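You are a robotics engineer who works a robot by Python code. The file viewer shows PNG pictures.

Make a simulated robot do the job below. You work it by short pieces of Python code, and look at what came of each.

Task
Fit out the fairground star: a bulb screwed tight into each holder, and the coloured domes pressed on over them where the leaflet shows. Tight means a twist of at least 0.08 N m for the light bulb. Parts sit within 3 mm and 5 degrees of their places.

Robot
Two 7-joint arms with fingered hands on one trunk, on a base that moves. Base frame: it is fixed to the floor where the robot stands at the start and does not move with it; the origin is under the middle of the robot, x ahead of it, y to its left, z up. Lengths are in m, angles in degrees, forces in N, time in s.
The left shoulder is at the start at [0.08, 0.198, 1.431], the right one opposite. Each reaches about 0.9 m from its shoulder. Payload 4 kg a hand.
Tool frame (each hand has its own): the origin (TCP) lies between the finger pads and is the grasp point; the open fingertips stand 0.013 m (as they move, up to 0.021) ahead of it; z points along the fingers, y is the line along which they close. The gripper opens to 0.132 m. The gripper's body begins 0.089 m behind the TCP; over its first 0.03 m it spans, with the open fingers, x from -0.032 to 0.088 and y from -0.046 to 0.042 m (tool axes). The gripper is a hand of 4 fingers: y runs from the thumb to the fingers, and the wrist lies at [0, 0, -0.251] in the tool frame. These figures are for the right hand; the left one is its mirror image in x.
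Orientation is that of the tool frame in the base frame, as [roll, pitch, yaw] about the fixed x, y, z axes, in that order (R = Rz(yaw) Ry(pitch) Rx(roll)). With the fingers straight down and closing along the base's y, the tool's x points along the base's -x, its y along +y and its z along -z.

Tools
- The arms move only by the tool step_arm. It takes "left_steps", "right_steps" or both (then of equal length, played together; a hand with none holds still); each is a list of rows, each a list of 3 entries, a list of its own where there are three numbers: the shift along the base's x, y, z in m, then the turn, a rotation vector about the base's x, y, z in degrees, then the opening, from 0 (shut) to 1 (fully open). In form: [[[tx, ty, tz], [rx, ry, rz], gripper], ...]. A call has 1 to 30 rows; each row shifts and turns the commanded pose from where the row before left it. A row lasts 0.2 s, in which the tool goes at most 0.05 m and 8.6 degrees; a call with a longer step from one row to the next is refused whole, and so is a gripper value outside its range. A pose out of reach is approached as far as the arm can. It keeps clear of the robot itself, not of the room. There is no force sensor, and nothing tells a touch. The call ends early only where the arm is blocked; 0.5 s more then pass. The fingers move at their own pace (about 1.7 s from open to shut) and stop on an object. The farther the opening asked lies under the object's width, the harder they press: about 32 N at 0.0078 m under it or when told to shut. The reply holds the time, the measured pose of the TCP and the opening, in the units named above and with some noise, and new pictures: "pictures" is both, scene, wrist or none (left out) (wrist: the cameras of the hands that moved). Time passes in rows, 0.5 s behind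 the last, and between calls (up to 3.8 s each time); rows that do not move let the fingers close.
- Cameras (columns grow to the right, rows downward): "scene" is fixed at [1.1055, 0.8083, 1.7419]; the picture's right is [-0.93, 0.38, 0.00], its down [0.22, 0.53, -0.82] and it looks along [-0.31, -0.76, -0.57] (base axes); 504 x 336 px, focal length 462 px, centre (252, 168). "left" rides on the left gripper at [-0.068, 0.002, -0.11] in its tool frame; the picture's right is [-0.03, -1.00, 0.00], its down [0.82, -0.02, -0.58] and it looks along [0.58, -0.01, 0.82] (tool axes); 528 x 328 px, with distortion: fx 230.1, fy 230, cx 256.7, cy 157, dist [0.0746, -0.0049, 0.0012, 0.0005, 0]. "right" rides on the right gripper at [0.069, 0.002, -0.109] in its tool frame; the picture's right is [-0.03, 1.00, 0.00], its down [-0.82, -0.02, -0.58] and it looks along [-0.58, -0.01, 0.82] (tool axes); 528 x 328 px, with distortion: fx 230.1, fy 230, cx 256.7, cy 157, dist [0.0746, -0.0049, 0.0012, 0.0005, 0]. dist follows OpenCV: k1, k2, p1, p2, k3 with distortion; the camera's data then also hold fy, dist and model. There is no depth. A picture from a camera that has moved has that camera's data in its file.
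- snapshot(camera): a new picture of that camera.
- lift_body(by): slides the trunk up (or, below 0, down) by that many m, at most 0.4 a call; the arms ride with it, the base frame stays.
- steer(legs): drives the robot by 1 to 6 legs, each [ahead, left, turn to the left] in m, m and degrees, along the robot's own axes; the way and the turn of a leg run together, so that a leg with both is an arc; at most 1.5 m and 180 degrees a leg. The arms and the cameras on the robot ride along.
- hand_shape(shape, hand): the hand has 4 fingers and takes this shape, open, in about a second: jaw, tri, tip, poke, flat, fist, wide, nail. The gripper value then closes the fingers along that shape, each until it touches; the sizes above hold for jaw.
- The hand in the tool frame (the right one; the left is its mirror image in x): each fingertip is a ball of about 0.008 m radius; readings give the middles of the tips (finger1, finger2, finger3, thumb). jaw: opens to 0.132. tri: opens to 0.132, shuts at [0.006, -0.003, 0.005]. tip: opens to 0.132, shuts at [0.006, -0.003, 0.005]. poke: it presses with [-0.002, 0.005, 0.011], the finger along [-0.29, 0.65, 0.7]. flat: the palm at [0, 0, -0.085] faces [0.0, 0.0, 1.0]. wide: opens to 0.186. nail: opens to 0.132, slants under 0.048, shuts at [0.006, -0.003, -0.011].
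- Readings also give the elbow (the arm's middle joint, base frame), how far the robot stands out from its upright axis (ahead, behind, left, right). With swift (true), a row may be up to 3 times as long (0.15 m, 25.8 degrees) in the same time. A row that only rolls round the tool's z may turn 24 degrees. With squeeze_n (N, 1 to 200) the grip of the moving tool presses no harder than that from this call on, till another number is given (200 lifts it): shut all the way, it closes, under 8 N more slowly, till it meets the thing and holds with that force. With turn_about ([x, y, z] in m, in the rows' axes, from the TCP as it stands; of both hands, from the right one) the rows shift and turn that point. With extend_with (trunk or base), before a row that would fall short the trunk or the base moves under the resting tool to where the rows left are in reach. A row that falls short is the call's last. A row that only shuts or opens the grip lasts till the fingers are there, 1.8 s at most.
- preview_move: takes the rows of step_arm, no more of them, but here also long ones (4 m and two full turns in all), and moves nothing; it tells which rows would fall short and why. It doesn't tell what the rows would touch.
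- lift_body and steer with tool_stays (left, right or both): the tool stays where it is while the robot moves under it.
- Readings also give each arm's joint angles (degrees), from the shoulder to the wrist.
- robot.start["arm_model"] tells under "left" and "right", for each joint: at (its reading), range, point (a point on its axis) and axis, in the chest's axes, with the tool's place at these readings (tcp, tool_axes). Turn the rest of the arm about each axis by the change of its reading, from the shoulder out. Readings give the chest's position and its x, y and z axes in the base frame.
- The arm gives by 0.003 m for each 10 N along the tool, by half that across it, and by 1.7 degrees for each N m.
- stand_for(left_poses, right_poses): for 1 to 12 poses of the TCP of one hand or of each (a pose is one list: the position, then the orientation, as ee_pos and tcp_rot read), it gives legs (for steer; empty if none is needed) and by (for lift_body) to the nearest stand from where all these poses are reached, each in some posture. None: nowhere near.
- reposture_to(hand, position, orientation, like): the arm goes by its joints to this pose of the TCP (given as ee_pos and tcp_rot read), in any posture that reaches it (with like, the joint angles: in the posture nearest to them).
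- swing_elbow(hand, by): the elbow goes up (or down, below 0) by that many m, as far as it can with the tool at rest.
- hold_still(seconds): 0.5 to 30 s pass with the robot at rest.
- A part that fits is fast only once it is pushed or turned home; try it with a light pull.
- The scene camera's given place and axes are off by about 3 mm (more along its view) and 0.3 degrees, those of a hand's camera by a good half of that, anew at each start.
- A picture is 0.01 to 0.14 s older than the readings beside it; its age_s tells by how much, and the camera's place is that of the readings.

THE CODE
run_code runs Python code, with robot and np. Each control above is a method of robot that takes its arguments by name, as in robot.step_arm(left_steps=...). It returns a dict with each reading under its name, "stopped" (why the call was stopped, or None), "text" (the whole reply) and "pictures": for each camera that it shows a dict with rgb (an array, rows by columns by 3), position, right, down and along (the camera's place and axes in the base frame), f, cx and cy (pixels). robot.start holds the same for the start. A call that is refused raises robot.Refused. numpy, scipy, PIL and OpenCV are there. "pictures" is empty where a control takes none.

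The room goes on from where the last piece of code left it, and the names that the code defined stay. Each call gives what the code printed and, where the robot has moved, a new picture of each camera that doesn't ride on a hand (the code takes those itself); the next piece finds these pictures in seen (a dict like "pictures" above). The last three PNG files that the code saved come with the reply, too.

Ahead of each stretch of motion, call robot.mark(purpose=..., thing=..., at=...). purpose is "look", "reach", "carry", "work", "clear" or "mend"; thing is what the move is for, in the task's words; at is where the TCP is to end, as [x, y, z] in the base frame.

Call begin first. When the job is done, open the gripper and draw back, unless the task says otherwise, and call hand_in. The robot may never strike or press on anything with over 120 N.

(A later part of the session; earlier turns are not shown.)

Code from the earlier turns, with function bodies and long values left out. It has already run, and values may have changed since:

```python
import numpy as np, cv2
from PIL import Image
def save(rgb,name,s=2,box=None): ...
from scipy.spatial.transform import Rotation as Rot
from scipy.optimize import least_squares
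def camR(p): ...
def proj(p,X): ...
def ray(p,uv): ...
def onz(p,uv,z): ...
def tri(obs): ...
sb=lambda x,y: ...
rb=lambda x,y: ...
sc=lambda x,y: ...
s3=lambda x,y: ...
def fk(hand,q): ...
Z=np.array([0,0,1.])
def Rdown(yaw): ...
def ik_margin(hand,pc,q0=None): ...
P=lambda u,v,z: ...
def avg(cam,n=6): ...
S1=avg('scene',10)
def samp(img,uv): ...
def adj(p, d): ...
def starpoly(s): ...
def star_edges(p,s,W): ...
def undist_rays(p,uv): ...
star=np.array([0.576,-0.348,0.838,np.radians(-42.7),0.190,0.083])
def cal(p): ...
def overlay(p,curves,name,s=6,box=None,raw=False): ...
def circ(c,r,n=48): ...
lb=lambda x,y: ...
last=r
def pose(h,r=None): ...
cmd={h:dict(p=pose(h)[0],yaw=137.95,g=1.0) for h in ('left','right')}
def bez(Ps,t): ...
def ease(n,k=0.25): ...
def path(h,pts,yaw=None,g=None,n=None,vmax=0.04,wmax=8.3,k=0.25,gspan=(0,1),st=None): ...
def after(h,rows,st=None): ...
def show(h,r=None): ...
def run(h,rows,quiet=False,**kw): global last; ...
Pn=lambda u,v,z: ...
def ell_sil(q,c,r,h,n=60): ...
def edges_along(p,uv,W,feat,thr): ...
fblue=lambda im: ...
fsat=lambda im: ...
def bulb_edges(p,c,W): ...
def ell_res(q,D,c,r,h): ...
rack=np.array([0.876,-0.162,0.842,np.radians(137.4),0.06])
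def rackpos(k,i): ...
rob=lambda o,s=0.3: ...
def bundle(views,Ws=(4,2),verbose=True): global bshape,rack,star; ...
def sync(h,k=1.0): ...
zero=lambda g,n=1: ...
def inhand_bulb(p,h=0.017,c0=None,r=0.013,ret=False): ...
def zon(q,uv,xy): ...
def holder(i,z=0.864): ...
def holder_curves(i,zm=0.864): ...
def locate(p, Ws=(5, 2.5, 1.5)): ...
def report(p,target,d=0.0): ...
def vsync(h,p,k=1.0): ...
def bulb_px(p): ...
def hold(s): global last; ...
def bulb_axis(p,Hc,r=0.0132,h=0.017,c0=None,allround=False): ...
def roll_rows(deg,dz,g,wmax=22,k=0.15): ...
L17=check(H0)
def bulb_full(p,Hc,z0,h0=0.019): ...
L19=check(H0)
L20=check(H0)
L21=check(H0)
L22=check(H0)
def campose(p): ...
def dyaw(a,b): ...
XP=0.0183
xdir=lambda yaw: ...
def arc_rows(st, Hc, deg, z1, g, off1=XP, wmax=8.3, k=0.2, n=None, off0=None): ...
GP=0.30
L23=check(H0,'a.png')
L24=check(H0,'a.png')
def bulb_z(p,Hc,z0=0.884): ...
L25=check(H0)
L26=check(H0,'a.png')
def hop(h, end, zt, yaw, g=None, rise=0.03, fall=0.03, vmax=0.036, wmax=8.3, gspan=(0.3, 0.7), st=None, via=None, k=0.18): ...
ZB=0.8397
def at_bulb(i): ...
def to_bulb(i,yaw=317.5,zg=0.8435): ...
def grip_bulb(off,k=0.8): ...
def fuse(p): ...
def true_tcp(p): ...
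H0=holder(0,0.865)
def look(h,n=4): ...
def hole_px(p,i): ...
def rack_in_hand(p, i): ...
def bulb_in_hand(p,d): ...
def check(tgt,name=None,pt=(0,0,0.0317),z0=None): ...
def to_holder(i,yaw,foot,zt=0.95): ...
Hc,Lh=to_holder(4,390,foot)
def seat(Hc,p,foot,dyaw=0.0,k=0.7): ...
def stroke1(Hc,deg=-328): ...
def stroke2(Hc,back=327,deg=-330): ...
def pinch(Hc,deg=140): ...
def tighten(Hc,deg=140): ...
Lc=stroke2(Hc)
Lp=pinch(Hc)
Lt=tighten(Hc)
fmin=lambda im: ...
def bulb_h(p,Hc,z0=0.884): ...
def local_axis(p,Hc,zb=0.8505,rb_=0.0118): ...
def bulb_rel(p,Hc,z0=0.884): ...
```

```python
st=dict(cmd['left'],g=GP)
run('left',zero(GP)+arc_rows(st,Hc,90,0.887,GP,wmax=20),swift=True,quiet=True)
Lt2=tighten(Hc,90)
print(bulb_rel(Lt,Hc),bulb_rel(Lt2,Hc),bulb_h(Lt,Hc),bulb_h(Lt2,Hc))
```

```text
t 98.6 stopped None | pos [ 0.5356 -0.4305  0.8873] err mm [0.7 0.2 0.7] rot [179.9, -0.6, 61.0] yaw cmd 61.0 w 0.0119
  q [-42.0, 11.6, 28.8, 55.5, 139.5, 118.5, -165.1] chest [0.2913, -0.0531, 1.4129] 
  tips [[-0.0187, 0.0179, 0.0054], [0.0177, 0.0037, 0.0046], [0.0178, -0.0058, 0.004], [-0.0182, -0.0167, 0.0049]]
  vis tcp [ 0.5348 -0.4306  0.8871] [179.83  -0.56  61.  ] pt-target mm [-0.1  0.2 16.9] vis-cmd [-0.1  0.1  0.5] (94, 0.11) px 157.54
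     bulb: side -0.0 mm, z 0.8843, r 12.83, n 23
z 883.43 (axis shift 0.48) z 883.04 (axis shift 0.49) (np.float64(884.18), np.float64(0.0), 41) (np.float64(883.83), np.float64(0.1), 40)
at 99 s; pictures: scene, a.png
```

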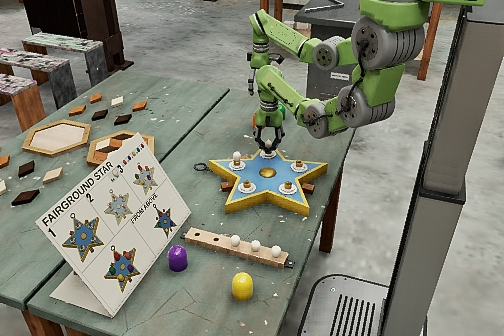

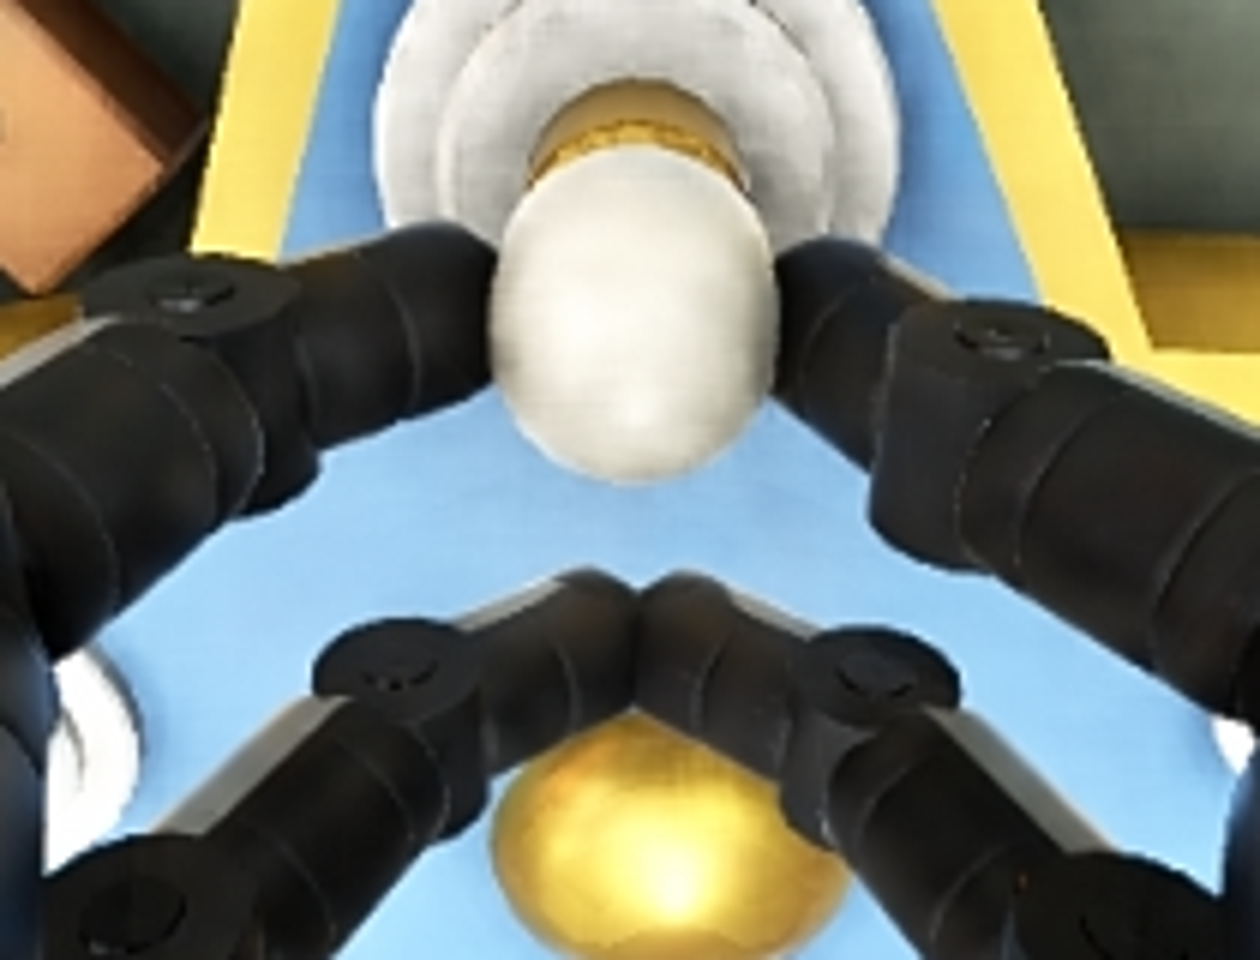

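```python
robot.mark(purpose='clear',thing='bulb',at=[float(Hc[0]),float(Hc[1]),0.92])
run('left',zero(GP),quiet=True)
Lf=look('left',8); locate(Lf); print(bulb_rel(Lf,Hc),bulb_h(Lf,Hc))
def near_edge(p,Hc):
    # the globe's edge against the brass, as a second height measure
    A,d=local_axis(p,Hc); q=cal(p); x=np.array([0.884])
    for W in (4,2):
        uv=proj(q,ell_sil(q,np.r_[A[:2],x[0]],0.0132,0.021,240)); c=uv.mean(0); e=edges_along(p,uv,W,fblue,40); e=e[(e[:,1]<c[1])&(abs(e[:,0]-c[0])<11)]; D=undist_rays(p,e)
        x=least_squares(lambda x:rob(ell_res(q,D,np.r_[A[:2],x[0]],0.0132,0.021),0.2),x,x_scale=1e-3).x
    return round(float(x[0])*1000,2)
print([near_edge(p,H0) for p in (L17,L20,L22,L23,L24,L25,L26)],[near_edge(p,Hc) for p in (Lp,Lt,Lt2,Lf)])
print(dyaw(Lt2,Lf))
```

```text
z 882.93 (axis shift 0.50) (np.float64(883.73), np.float64(0.0), 41)
[884.65, 882.09, 881.31, 879.53, 879.45, 879.51, 879.22] [881.09, 880.32, 879.35, 879.3]
[-0.1638 -0.0489  0.0204]
at 100 s; pictures: scene
```

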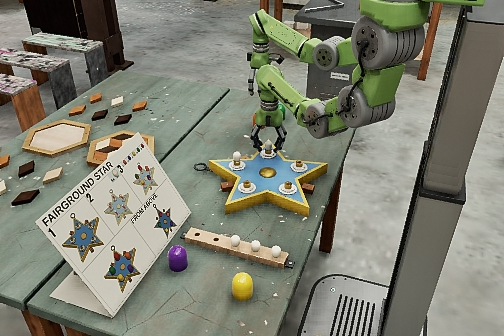

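```python
def height(p,Hc):
    a=bulb_h(p,local_axis(p,Hc)[0])[0]; b=near_edge(p,Hc); return round((a+b)/2,2),float(a),b
robot.mark(purpose='work',thing='bulb',at=[float(Hc[0]),float(Hc[1]),0.887])
run('left',arc_rows(cmd['left'],Hc,150,0.887,GP,wmax=20),swift=True,quiet=True)
Lq=look('left',6); locate(Lq); print('before',height(Lf,Hc),height(Lq,Hc))
Lt3=tighten(Hc,150); print('gripped',height(Lt3,Hc))
```

```text
before (np.float64(881.12), 882.93, 879.3) (np.float64(881.12), 883.0, 879.23)
t 108.0 stopped None | pos [ 0.5345 -0.4302  0.8879] err mm [-0.4  0.5  1.3] rot [-179.8, -0.4, 60.8] yaw cmd 61.0 w 0.0124
  q [-41.8, 10.9, 30.8, 53.7, 140.2, 117.7, -165.1] chest [0.2919, -0.0507, 1.4131] 
  tips [[-0.0182, 0.0177, 0.0046], [0.0174, 0.0059, 0.0044], [0.0184, -0.0043, 0.0045], [-0.0181, -0.0167, 0.005]]
  vis tcp [ 0.5351 -0.4301  0.887 ] [-179.87   -0.37   60.81] pt-target mm [ 0.1  0.7 16.9] vis-cmd [0.2 0.6 0.4] (96, 0.1) px 157.92
     bulb: side 0.0 mm, z 0.8826, r 12.77, n 24
gripped (np.float64(880.0), 881.82, 878.17)
at 108 s; pictures: scene, a.png
```

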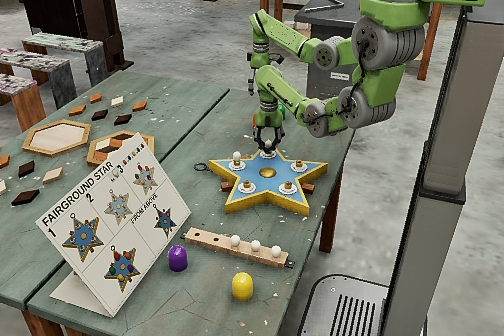

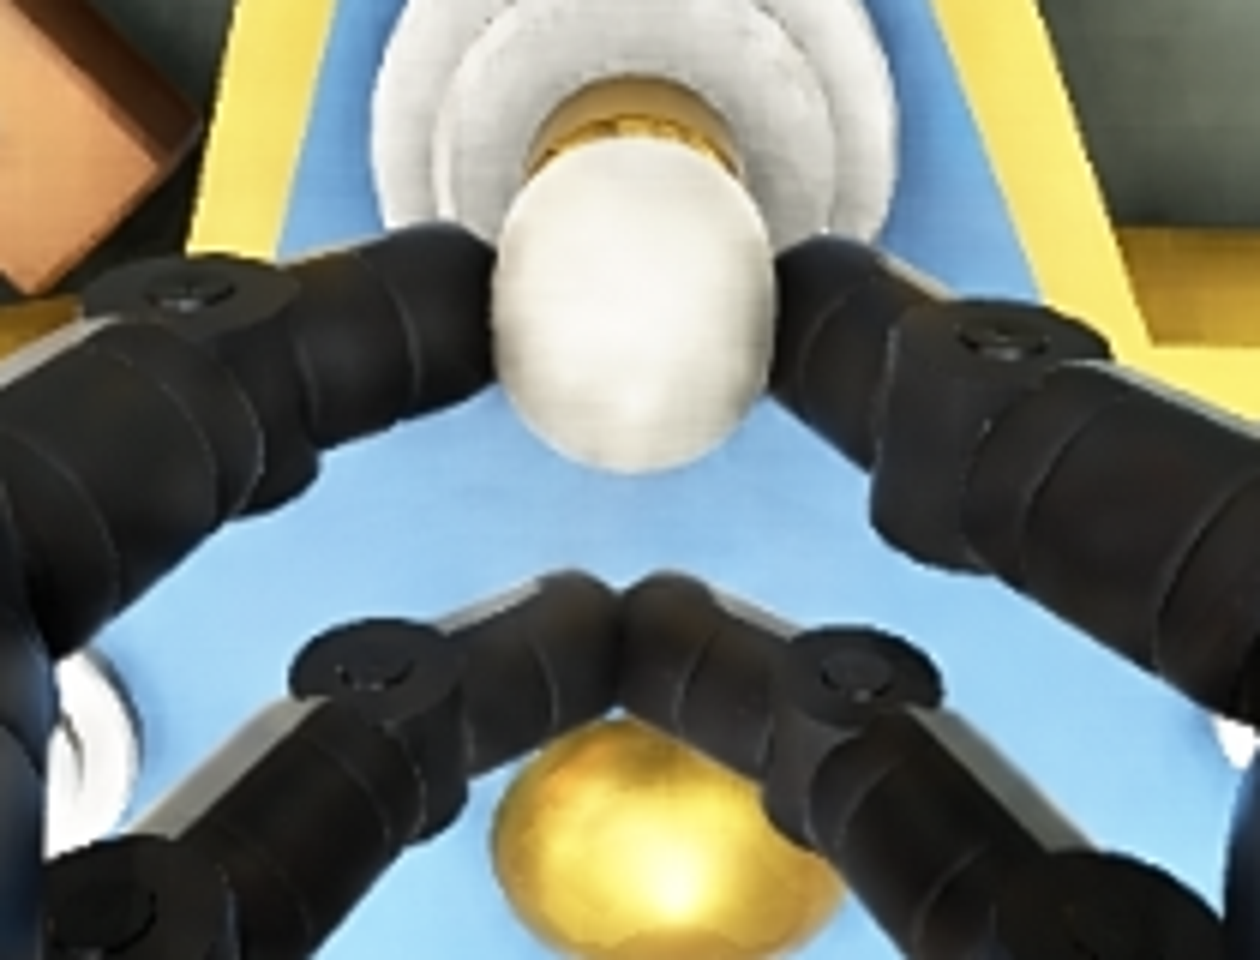

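```python
st=dict(cmd['left'],g=GP)
run('left',zero(GP)+arc_rows(st,Hc,240,0.8855,GP,wmax=22),swift=True,quiet=True)
Lq=look('left',6); locate(Lq); print('before',height(Lq,Hc))
def pinch_turn(Hc,deg,z,close=False):
    run('left',(zero(0.0,2) if close else [])+arc_rows(cmd['left'],Hc,-deg,z,0.0,wmax=12,k=0.25),swift=True,squeeze_n=17,quiet=True)
    p=look('left',6); locate(p); t,R=true_tcp(p); e=Rot.from_matrix(R).as_euler('xyz',degrees=True)
    print('  turned',deg,'height',height(p,Hc),'yaw lag %.2f'%((e[2]-cmd['left']['yaw']+180)%360-180),'axis in hand',(R.T@(np.r_[Hc[:2],0.88]-t)*1000).round(1),'q7',last['left_joint angles'][6],'tips',last['left_fingertips'][0],last['left_fingertips'][3])
    return p
Lu1=pinch_turn(Hc,120,0.8848,True)
save(Lu1['rgb'],'a.png',6,(150,60,360,220))
```

```text
before (np.float64(879.97), 881.77, 878.17)
  turned 120 height (np.float64(881.21), 885.08, 877.34) yaw lag 0.06 axis in hand [-18.6   0.3   5.3] q7 -41.8 tips [-0.0178, 0.0184, 0.0049] [-0.0188, -0.0175, 0.0048]
at 117 s; pictures: scene, a.png
```

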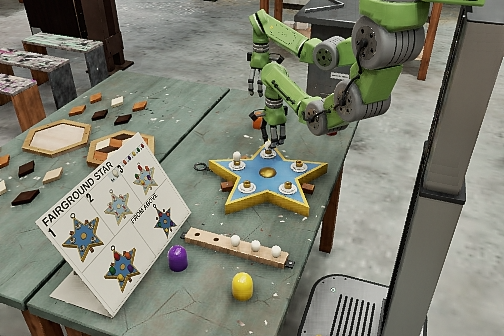

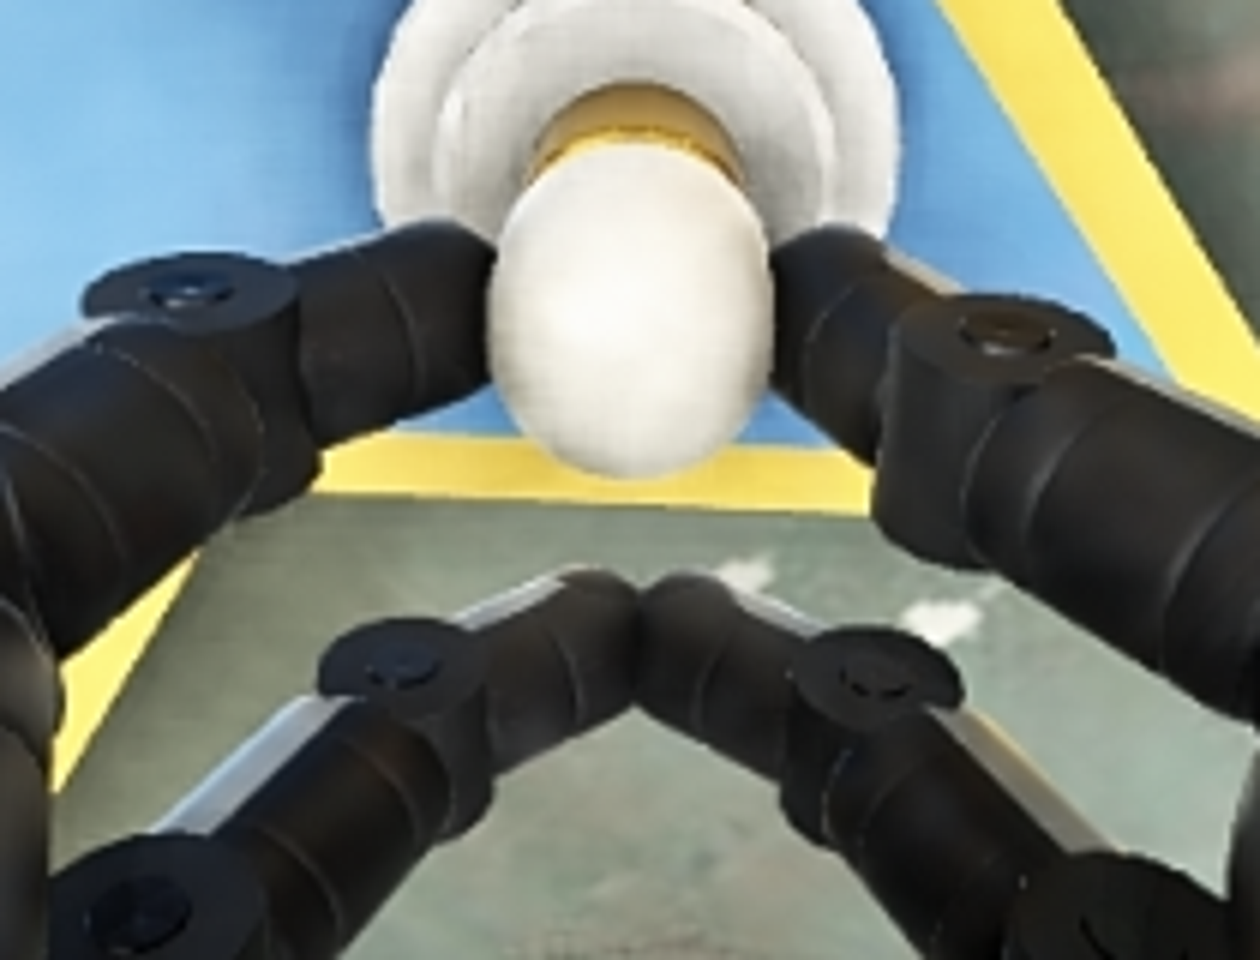

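```python
def near_edge(p,Hc,z0=0.879):
    A,d=local_axis(p,Hc); q=cal(p); x=np.array([z0])
    for W in (5,2):
        uv=proj(q,ell_sil(q,np.r_[A[:2],x[0]],0.0132,0.021,240)); c=uv.mean(0); e=edges_along(p,uv,W,fblue,40); e=e[(e[:,1]<c[1])&(abs(e[:,0]-c[0])<11)]; D=undist_rays(p,e)
        x=least_squares(lambda x:rob(ell_res(q,D,np.r_[A[:2],x[0]],0.0132,0.021),0.2),x,x_scale=1e-3).x
    return round(float(x[0])*1000,2)
def height(p,Hc):
    b=near_edge(p,Hc); a=float(bulb_h(p,local_axis(p,Hc)[0],b/1000+0.0036)[0]); return round((a+b)/2,2),a,b
print(height(Lq,Hc),height(Lu1,Hc))
Lu2=pinch_turn(Hc,120,0.8841)
save(Lu2['rgb'],'a.png',6,(150,60,360,220))
```

```text
(879.97, 881.77, 878.17) (878.9, 880.48, 877.33)
  turned 120 height (879.89, 881.32, 878.46) yaw lag 0.28 axis in hand [-7.9 -2.1  6. ] q7 -163.9 tips [-0.0184, 0.0121, 0.0034] [-0.0211, -0.0122, 0.0038]
at 120 s; pictures: scene, a.png
```

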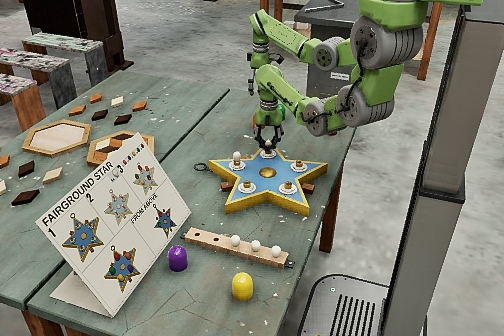

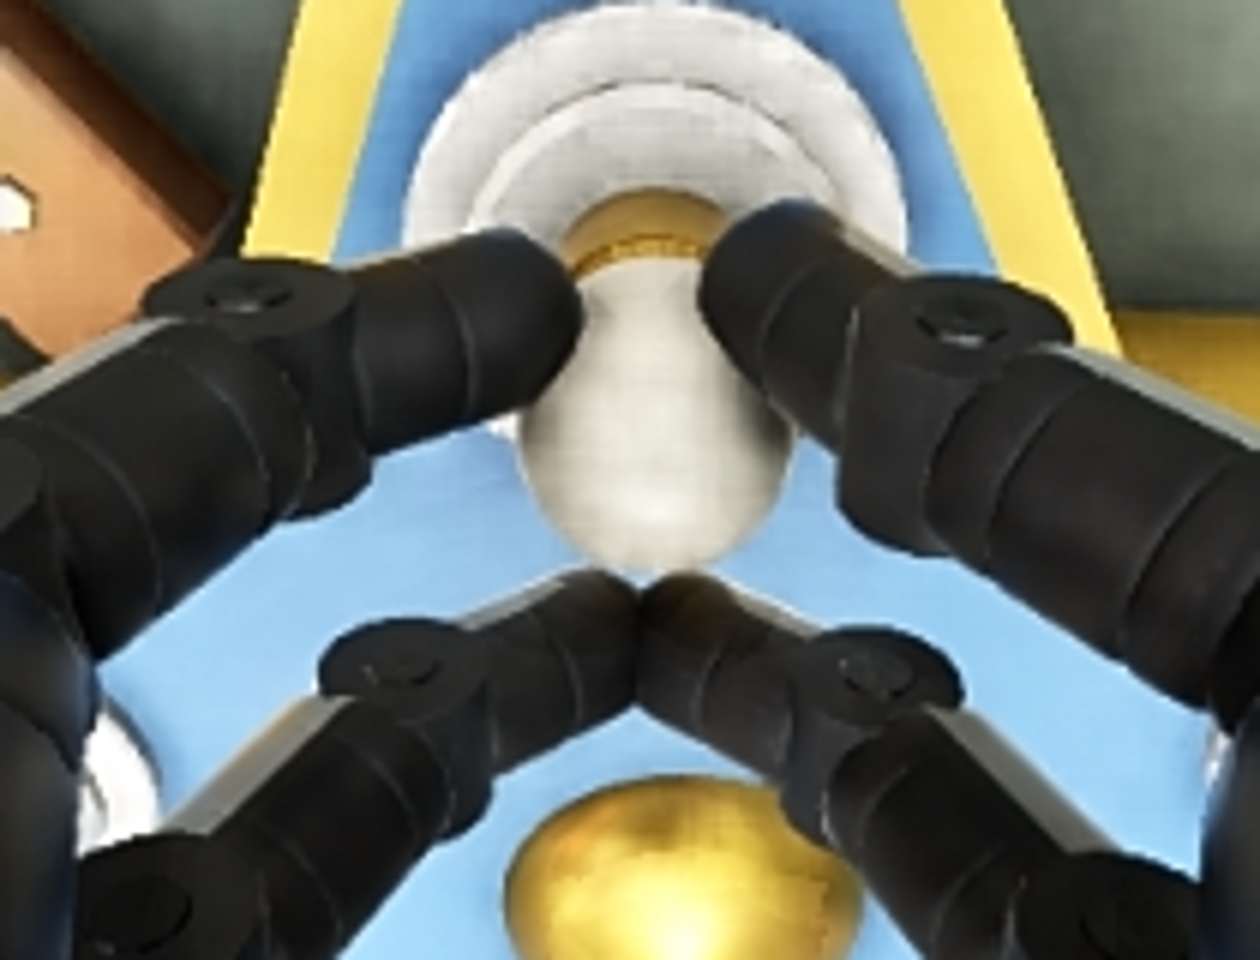

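```python
show('left'); print(last['text']); print(true_tcp(Lu2)[0],Lu2['fit'],cmd['left'],Hc)
S9=avg('scene',8)
a=overlay(S9,[starpoly(star)],None,6,(190,130,320,225)); b=overlay(S1,[starpoly(star)],None,6,(190,130,320,225))
Image.fromarray(np.vstack([a,b])).save('b.png'); save(Lu2['rgb'],'a.png',2.5)
```

```text
t 119.6 stopped None | pos [ 0.5314 -0.4415  0.8873] err mm [ -3.5 -10.8   3.2] rot [179.8, 0.0, 61.1] yaw cmd 61.0 w 0.0088
  q [-42.0, 11.4, 30.7, 53.5, 140.8, 116.8, -163.9] chest [0.2899, -0.0566, 1.411] 
  tips [[-0.0184, 0.0121, 0.0034], [0.0177, 0.0042, 0.0042], [0.0183, -0.0061, 0.005], [-0.0211, -0.0122, 0.0038]]
t: 119.6
left_ee_pos: [0.5314, -0.4415, 0.8873]
left_tcp_rot: [179.8, 0.0, 61.1]
left_width: 0.0088
left_shape: tri
left_fingertips: [[-0.0184, 0.0121, 0.0034], [0.0177, 0.0042, 0.0042], [0.0183, -0.0061, 0.005], [-0.0211, -0.0122, 0.0038]]
left_joint angles: [-42.0, 11.4, 30.7, 53.5, 140.8, 116.8, -163.9]
left_elbow: [0.5006, -0.1266, 1.1481]
right_ee_pos: [0.445, -0.7131, 0.9732]
right_tcp_rot: [179.8, -0.2, 138.0]
right_width: 0.0812
right_shape: jaw
right_fingertips: [[0.0179, 0.0496, 0.0049], [-0.0181, 0.0491, 0.005], [-0.0176, -0.0496, 0.0052], [0.0189, -0.0488, 0.0047]]
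right_joint angles: [21.5, 15.8, 41.3, 47.4, 131.9, 131.6, 20.5]
right_elbow: [0.3079, -0.4323, 1.1891]
left joints allow a turn about the tool's z of: [10.0, -340.0]
trunk travel left (down, up): [-0.826, 0.014]
robot x, y, heading: [0.2888, -0.0476, -42.1]
stands out: [0.618, 0.275, 0.286, 0.464]
chest position: [0.2899, -0.0566, 1.411]
chest axes: [[0.7431, -0.6691, -0.0047], [0.6691, 0.7431, 0.0057], [-0.0003, -0.0074, 1.0]]
[ 0.5316 -0.4408  0.886 ] (87, 0.12, [0, 2, 3, 5, 6, 7, 8, 9]) {'p': array([ 0.5349, -0.4307,  0.8841]), 'yaw': 61.0, 'g': 0.0} [ 0.526  -0.4467  0.865 ]
at 120 s; pictures: b.png, a.png
```

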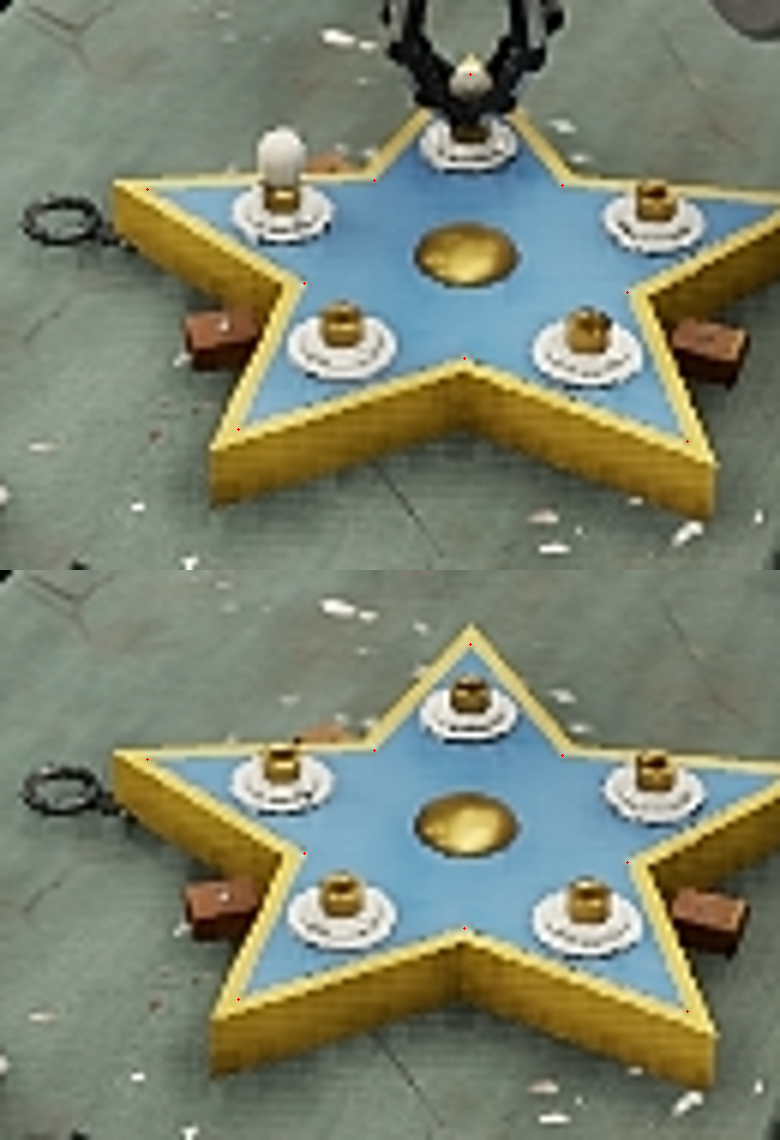

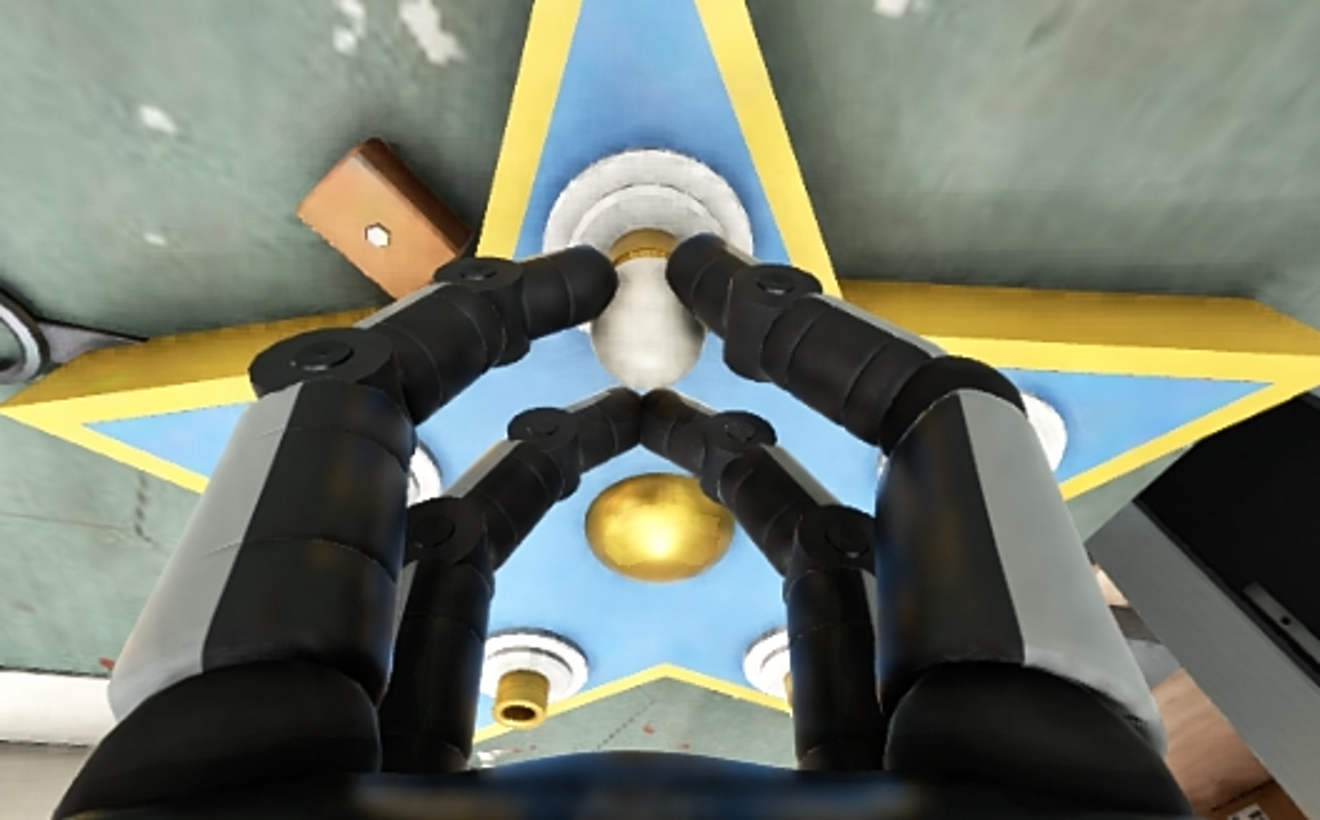

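```python
robot.mark(purpose='clear',thing='bulb',at=[0.5316,-0.4408,0.886])
d=np.array([-0.0030,-0.0090,0.0015])
run('left',[[list(d/2),[0,0,0],0.0],[list(d/2),[0,0,0],0.0]]+zero(GP),swift=False)
Lv=look('left',6); locate(Lv); t,R=true_tcp(Lv); print(height(Lv,Hc),(R.T@(np.r_[Hc[:2],0.88]-t)*1000).round(1),(t-cmd['left']['p'])*1000)
save(Lv['rgb'],'a.png',6,(150,60,360,220))
print([height(p,H0) for p in (L22,L23,L26)])
```

```text
t 121.5 stopped None | pos [ 0.5315 -0.4398  0.8869] err mm [-0.4 -0.1  1.3] rot [180.0, -0.3, 61.2] yaw cmd 61.0 w 0.0395
  q [-42.3, 13.0, 29.9, 51.9, 140.8, 116.6, -163.6] chest [0.2921, -0.0518, 1.4124] 
  tips [[-0.0179, 0.0278, 0.0053], [0.0183, 0.0281, 0.0056], [0.0181, -0.0266, 0.0049], [-0.0171, -0.0277, 0.0062]]
(879.4, 880.62, 878.18) [-8.5 -1.7  6.5] [-0.3139 -0.3533  0.9238]
[(882.08, 882.84, 881.31), (881.35, 883.16, 879.53), (881.08, 882.94, 879.22)]
at 122 s; pictures: scene, a.png
```

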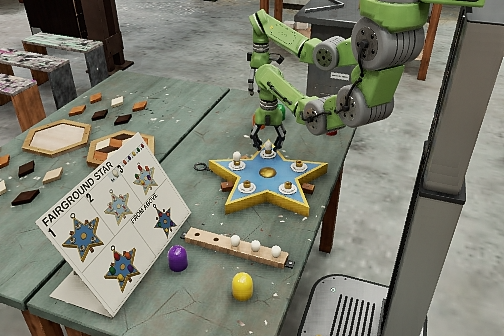

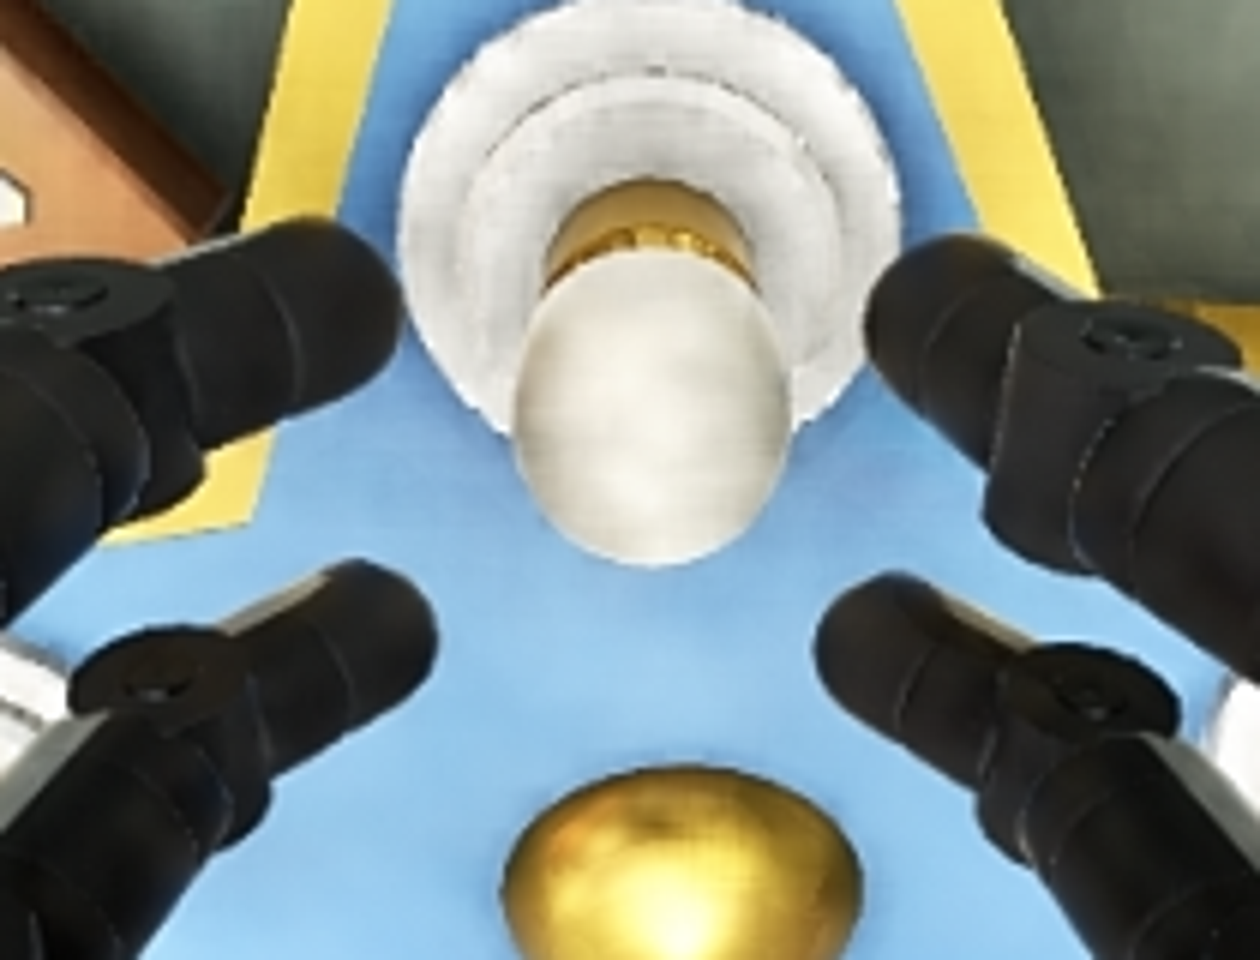

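```python
HF=878.92
H0=holder(0,0.865); e=np.r_[H0[:2],0.8865]+XP*xdir(407)
robot.mark(purpose='mend',thing='first bulb (not yet tight)',at=[float(e[0]),float(e[1]),0.8865])
rows=hop('left',e,0.935,407,rise=0.026,fall=0.026,wmax=24,k=0.15); print(len(rows))
run('left',rows,swift=True)
def pre_pinch(Hc):
    p=look('left',6); locate(p); t,R=true_tcp(p); h=height(p,Hc); a=R.T@(np.r_[Hc[:2],0.88]-t)
    print('  height',h,'left deg %.0f'%((h[0]-HF)/2.7*360),'axis in hand',(a*1000).round(1),'vis-cmd',((t-cmd['left']['p'])*1000).round(1)); return p,h[0]
Lq,h=pre_pinch(H0); save(Lq['rgb'],'a.png',6,(150,60,360,220))
```

```text
23
t 126.5 stopped None | pos [ 0.6668 -0.4078  0.8868] err mm [-0.8 -0.4  0.3] rot [179.8, -0.1, 47.3] yaw cmd 47.0 w 0.0393
  q [-26.0, 25.3, 1.0, 73.1, 136.9, 123.1, 162.4] chest [0.2922, -0.0529, 1.4119] 
  tips [[-0.0179, 0.0278, 0.0053], [0.0183, 0.0281, 0.0056], [0.0181, -0.0266, 0.0049], [-0.0171, -0.0277, 0.0062]]
  height (881.2, 882.91, 879.5) left deg 304 axis in hand [-17.5  -0.1   6.9] vis-cmd [-0.5 -0.6  0.5]
at 127 s; pictures: scene, a.png
```

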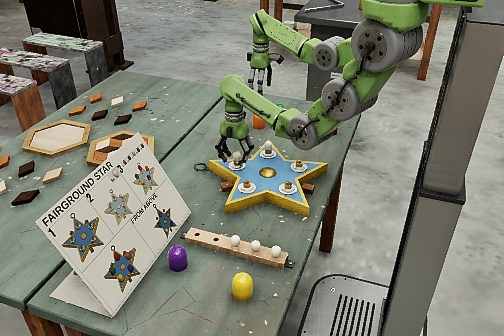

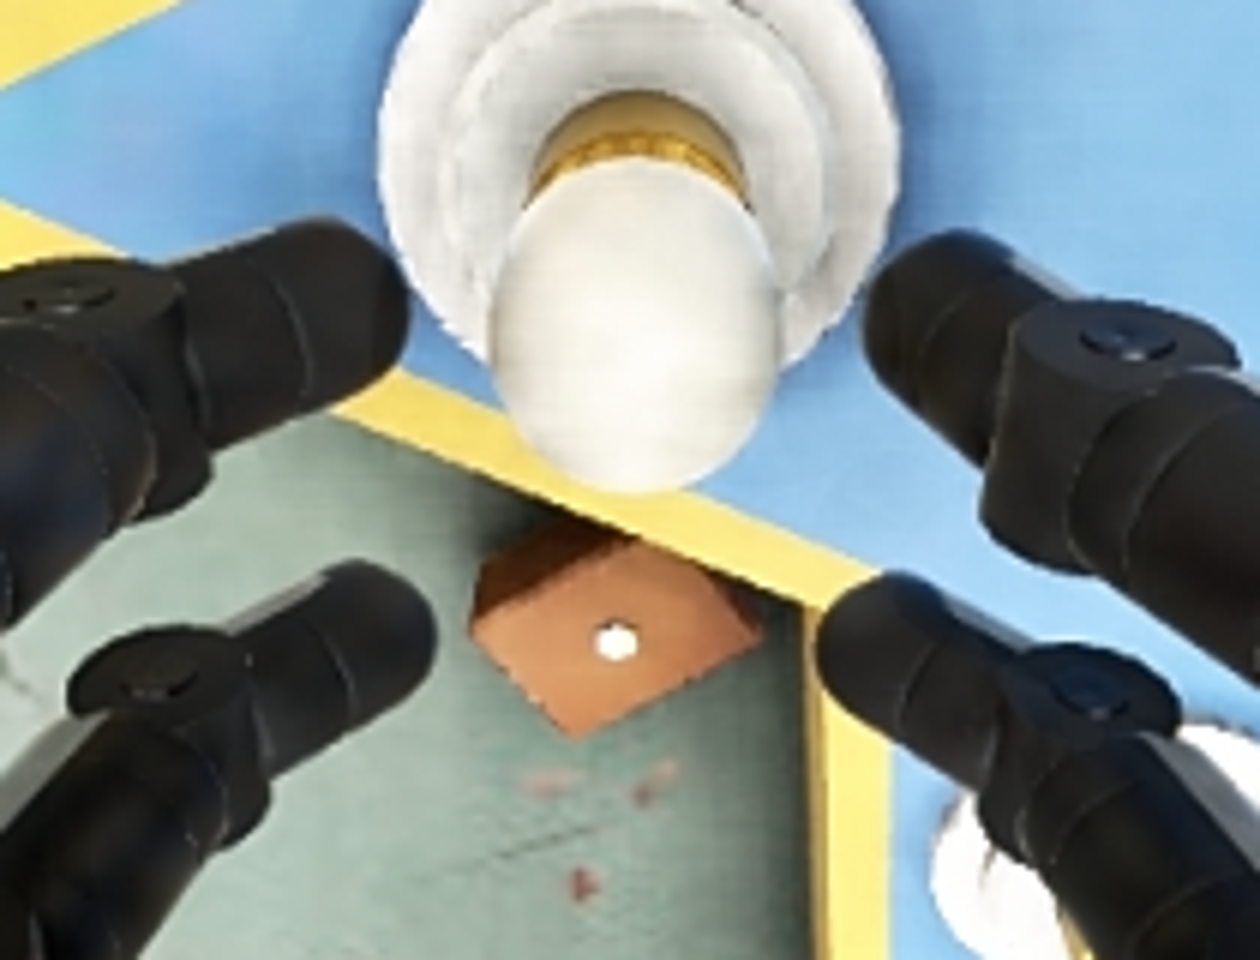

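```python
def pinch_turn(Hc,deg,z,close=False,pre=None,N=12,name='a.png'):
    rows=[]; st=cmd['left']
    if pre is not None:
        rows=arc_rows(st,Hc,pre,st['p'][2],0.24,n=1); st=after('left',rows)
    if close: rows+=zero(0.0,2)
    run('left',rows+arc_rows(st,Hc,-deg,z,0.0,wmax=14 if deg>60 else 8,k=0.15 if deg>100 else 0.3),swift=True,squeeze_n=N,quiet=True)
    p=look('left',6); locate(p); t,R=true_tcp(p); e=Rot.from_matrix(R).as_euler('xyz',degrees=True)
    print('  turned',deg,'height',height(p,Hc),'yaw lag %.2f'%((e[2]-cmd['left']['yaw']+180)%360-180),'axis in hand',(R.T@(np.r_[Hc[:2],0.88]-t)*1000).round(1),'vis-cmd',((t-cmd['left']['p'])*1000).round(1),'q7',last['left_joint angles'][6],'tips',last['left_fingertips'][0],last['left_fingertips'][3])
    if name: save(p['rgb'],name,6,(150,60,360,220))
    return p
vsync('left',Lq,0.6)
robot.mark(purpose='work',thing='first bulb',at=[float(H0[0]),float(H0[1]),0.885])
Lw1=pinch_turn(H0,290,0.8845,True,pre=5)
```

```text
turned 290 height (878.48, 881.19, 875.77) yaw lag 0.14 axis in hand [-18.5   0.1   5.2] vis-cmd [-0.2  0.1  0.9] q7 -119.7 tips [-0.0174, 0.0171, 0.0052] [-0.0195, -0.0182, 0.0047]
at 133 s; pictures: scene, a.png
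```

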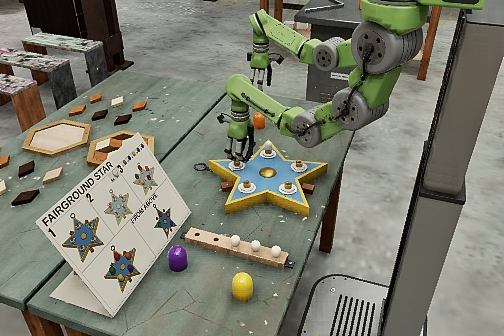

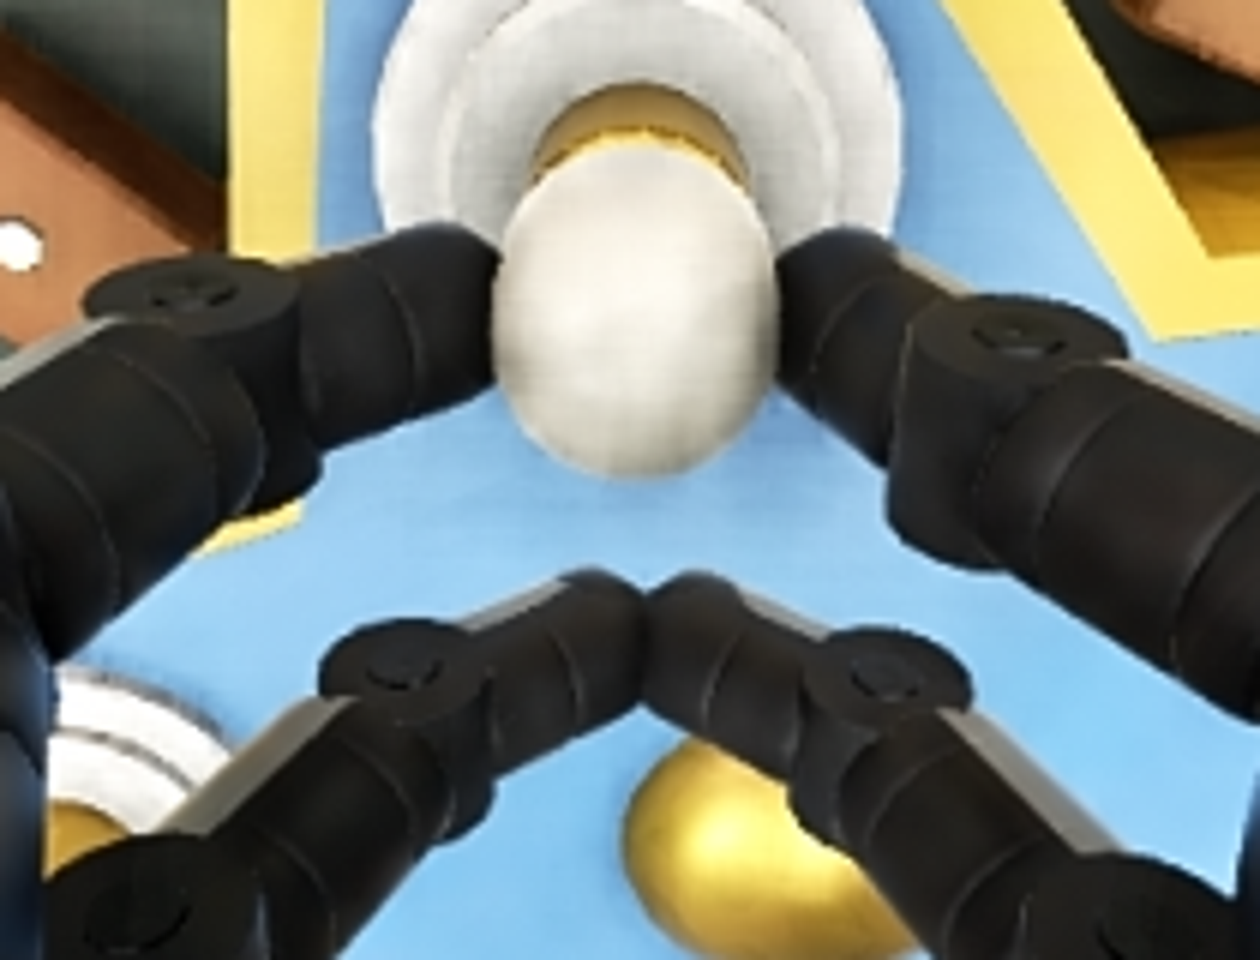

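```python
Lw2=pinch_turn(H0,25,0.8845)
def tip_tops(p):
    out=[]
    for x0,x1 in ((216,228),(286,298)):
        v=[]
        for x in range(x0,x1):
            col=p['rgb'][88:106,x].mean(-1); g=col[:-1]-col[1:]; j=np.argmax(g); w=np.clip(g,0,None); w[abs(np.arange(len(g))-j)>1]=0; v.append(89+(np.arange(len(g))*w).sum()/w.sum())
        out.append(np.sort(v)[:5].mean())
    return np.round(out,2),round(out[1]-out[0],2)
for n_,p in dict(L24=L24,L26=L26,Lt=Lt,Lt2=Lt2,Lt3=Lt3,Lu1=Lu1,Lw1=Lw1,Lw2=Lw2).items(): print(n_,tip_tops(p))
```

```text
turned 25 height (878.4, 880.76, 876.04) yaw lag 0.38 axis in hand [-17.2  -0.3   5.7] vis-cmd [ 0.3 -1.1  1.3] q7 -144.7 tips [-0.0174, 0.0173, 0.0039] [-0.0195, -0.0182, 0.0047]
L24 (array([97.19, 98.49]), np.float64(1.3))
L26 (array([97.22, 98.33]), np.float64(1.11))
Lt (array([97.09, 99.5 ]), np.float64(2.4))
Lt2 (array([97.08, 99.77]), np.float64(2.69))
Lt3 (array([97.12, 99.21]), np.float64(2.09))
Lu1 (array([96.92, 97.71]), np.float64(0.79))
Lw1 (array([97.15, 98.02]), np.float64(0.87))
Lw2 (array([97.27, 96.98]), np.float64(-0.29))
at 134 s; pictures: scene, a.png
```

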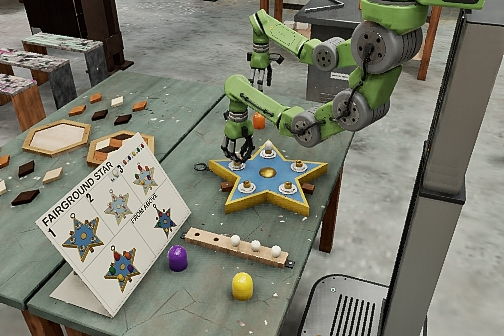

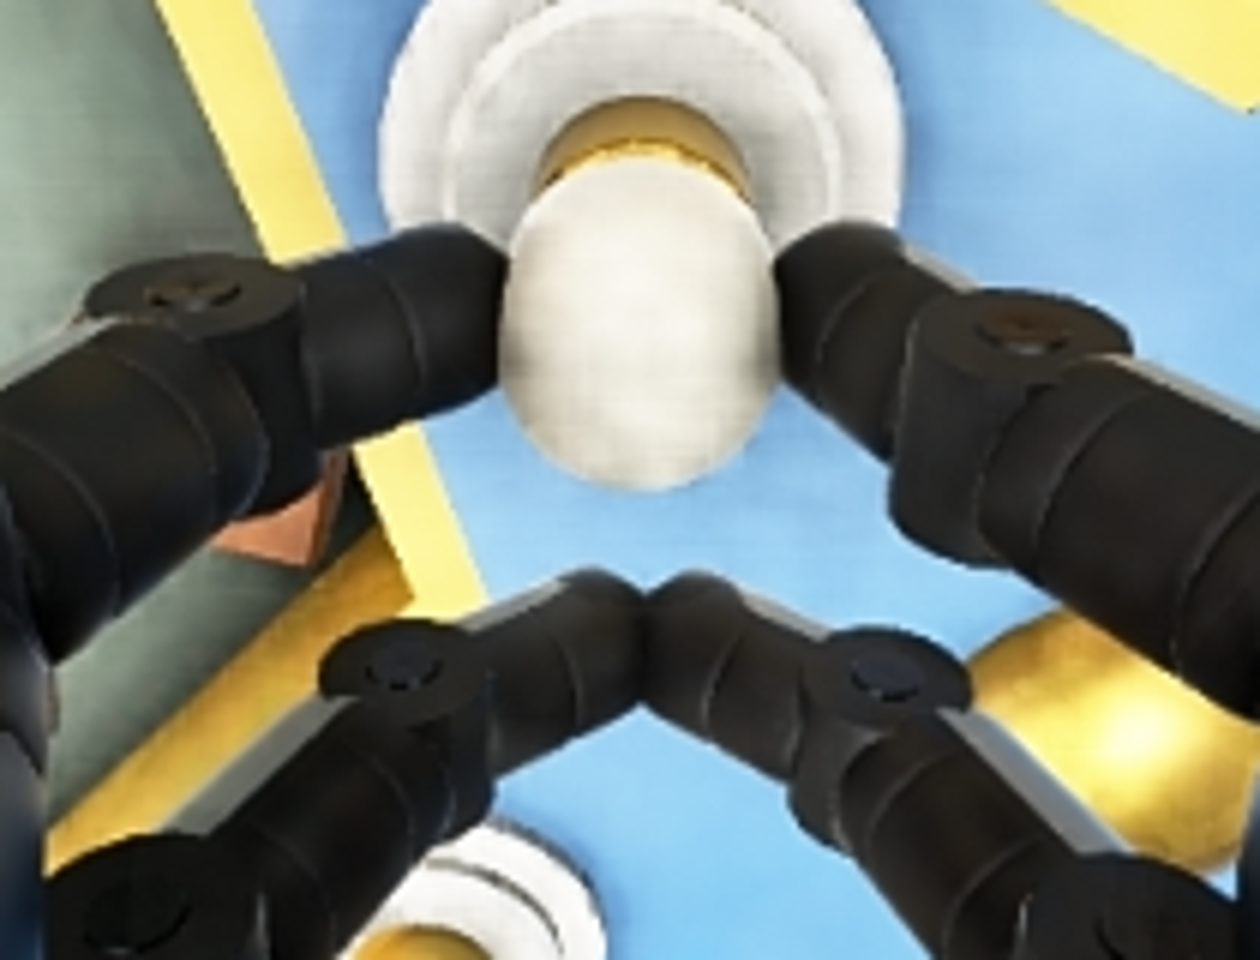

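```python
CG=np.array([0.0002,0.0007])
def to_bulb(i,yaw=317.5,zg=0.8432,bias=(0,0,0)):
    B=rackpos(rack,i); c=cmd['left']['p']
    robot.mark(purpose='clear',thing='bulb',at=[float(c[0]),float(c[1]),0.915])
    run('left',zero(GP),quiet=True)
    robot.mark(purpose='reach',thing='next bulb',at=[float(B[0]),float(B[1]),zg])
    e=np.r_[B[:2],zg]-Rdown(yaw)@np.r_[CG,0]+np.array(bias)
    rows=hop('left',e,0.95,yaw,g=0.22,rise=0.03,fall=0.035,wmax=22); print(len(rows),'rows')
    run('left',rows,swift=True)
    p=look('left'); t,R=true_tcp(p); b=bulb_in_hand(p,t[2]-ZB); hh=rack_in_hand(p,i)
    print('  bulb in hand',(b*1000).round(1),'hole',(hh*1000).round(1),'tcp-cmd',((t-cmd['left']['p'])*1000).round(1)); save(p['rgb'],'a.png',6,(150,60,360,220))
    return p,b
Lb,b=to_bulb(2,bias=(-0.0005,0,0))
```

```text
16 rows
t 139.4 stopped None | pos [ 0.788  -0.0819  0.8431] err mm [-0.3 -1.1 -0.1] rot [179.7, -0.4, -42.1] yaw cmd -42.5 w 0.0285
  q [20.2, -5.6, 6.5, 100.0, 136.4, 125.3, 25.7] chest [0.2927, -0.0508, 1.4092] 
  tips [[-0.0179, 0.0218, 0.0051], [0.0176, 0.022, 0.0055], [0.0177, -0.0229, 0.0057], [-0.0182, -0.0228, 0.0051]]
  bulb in hand [-0.8  0.9  4.4] hole [-1.1  0.7 21.1] tcp-cmd [-0.3 -0.6  0.9]
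at 139 s; pictures: scene, a.png
```

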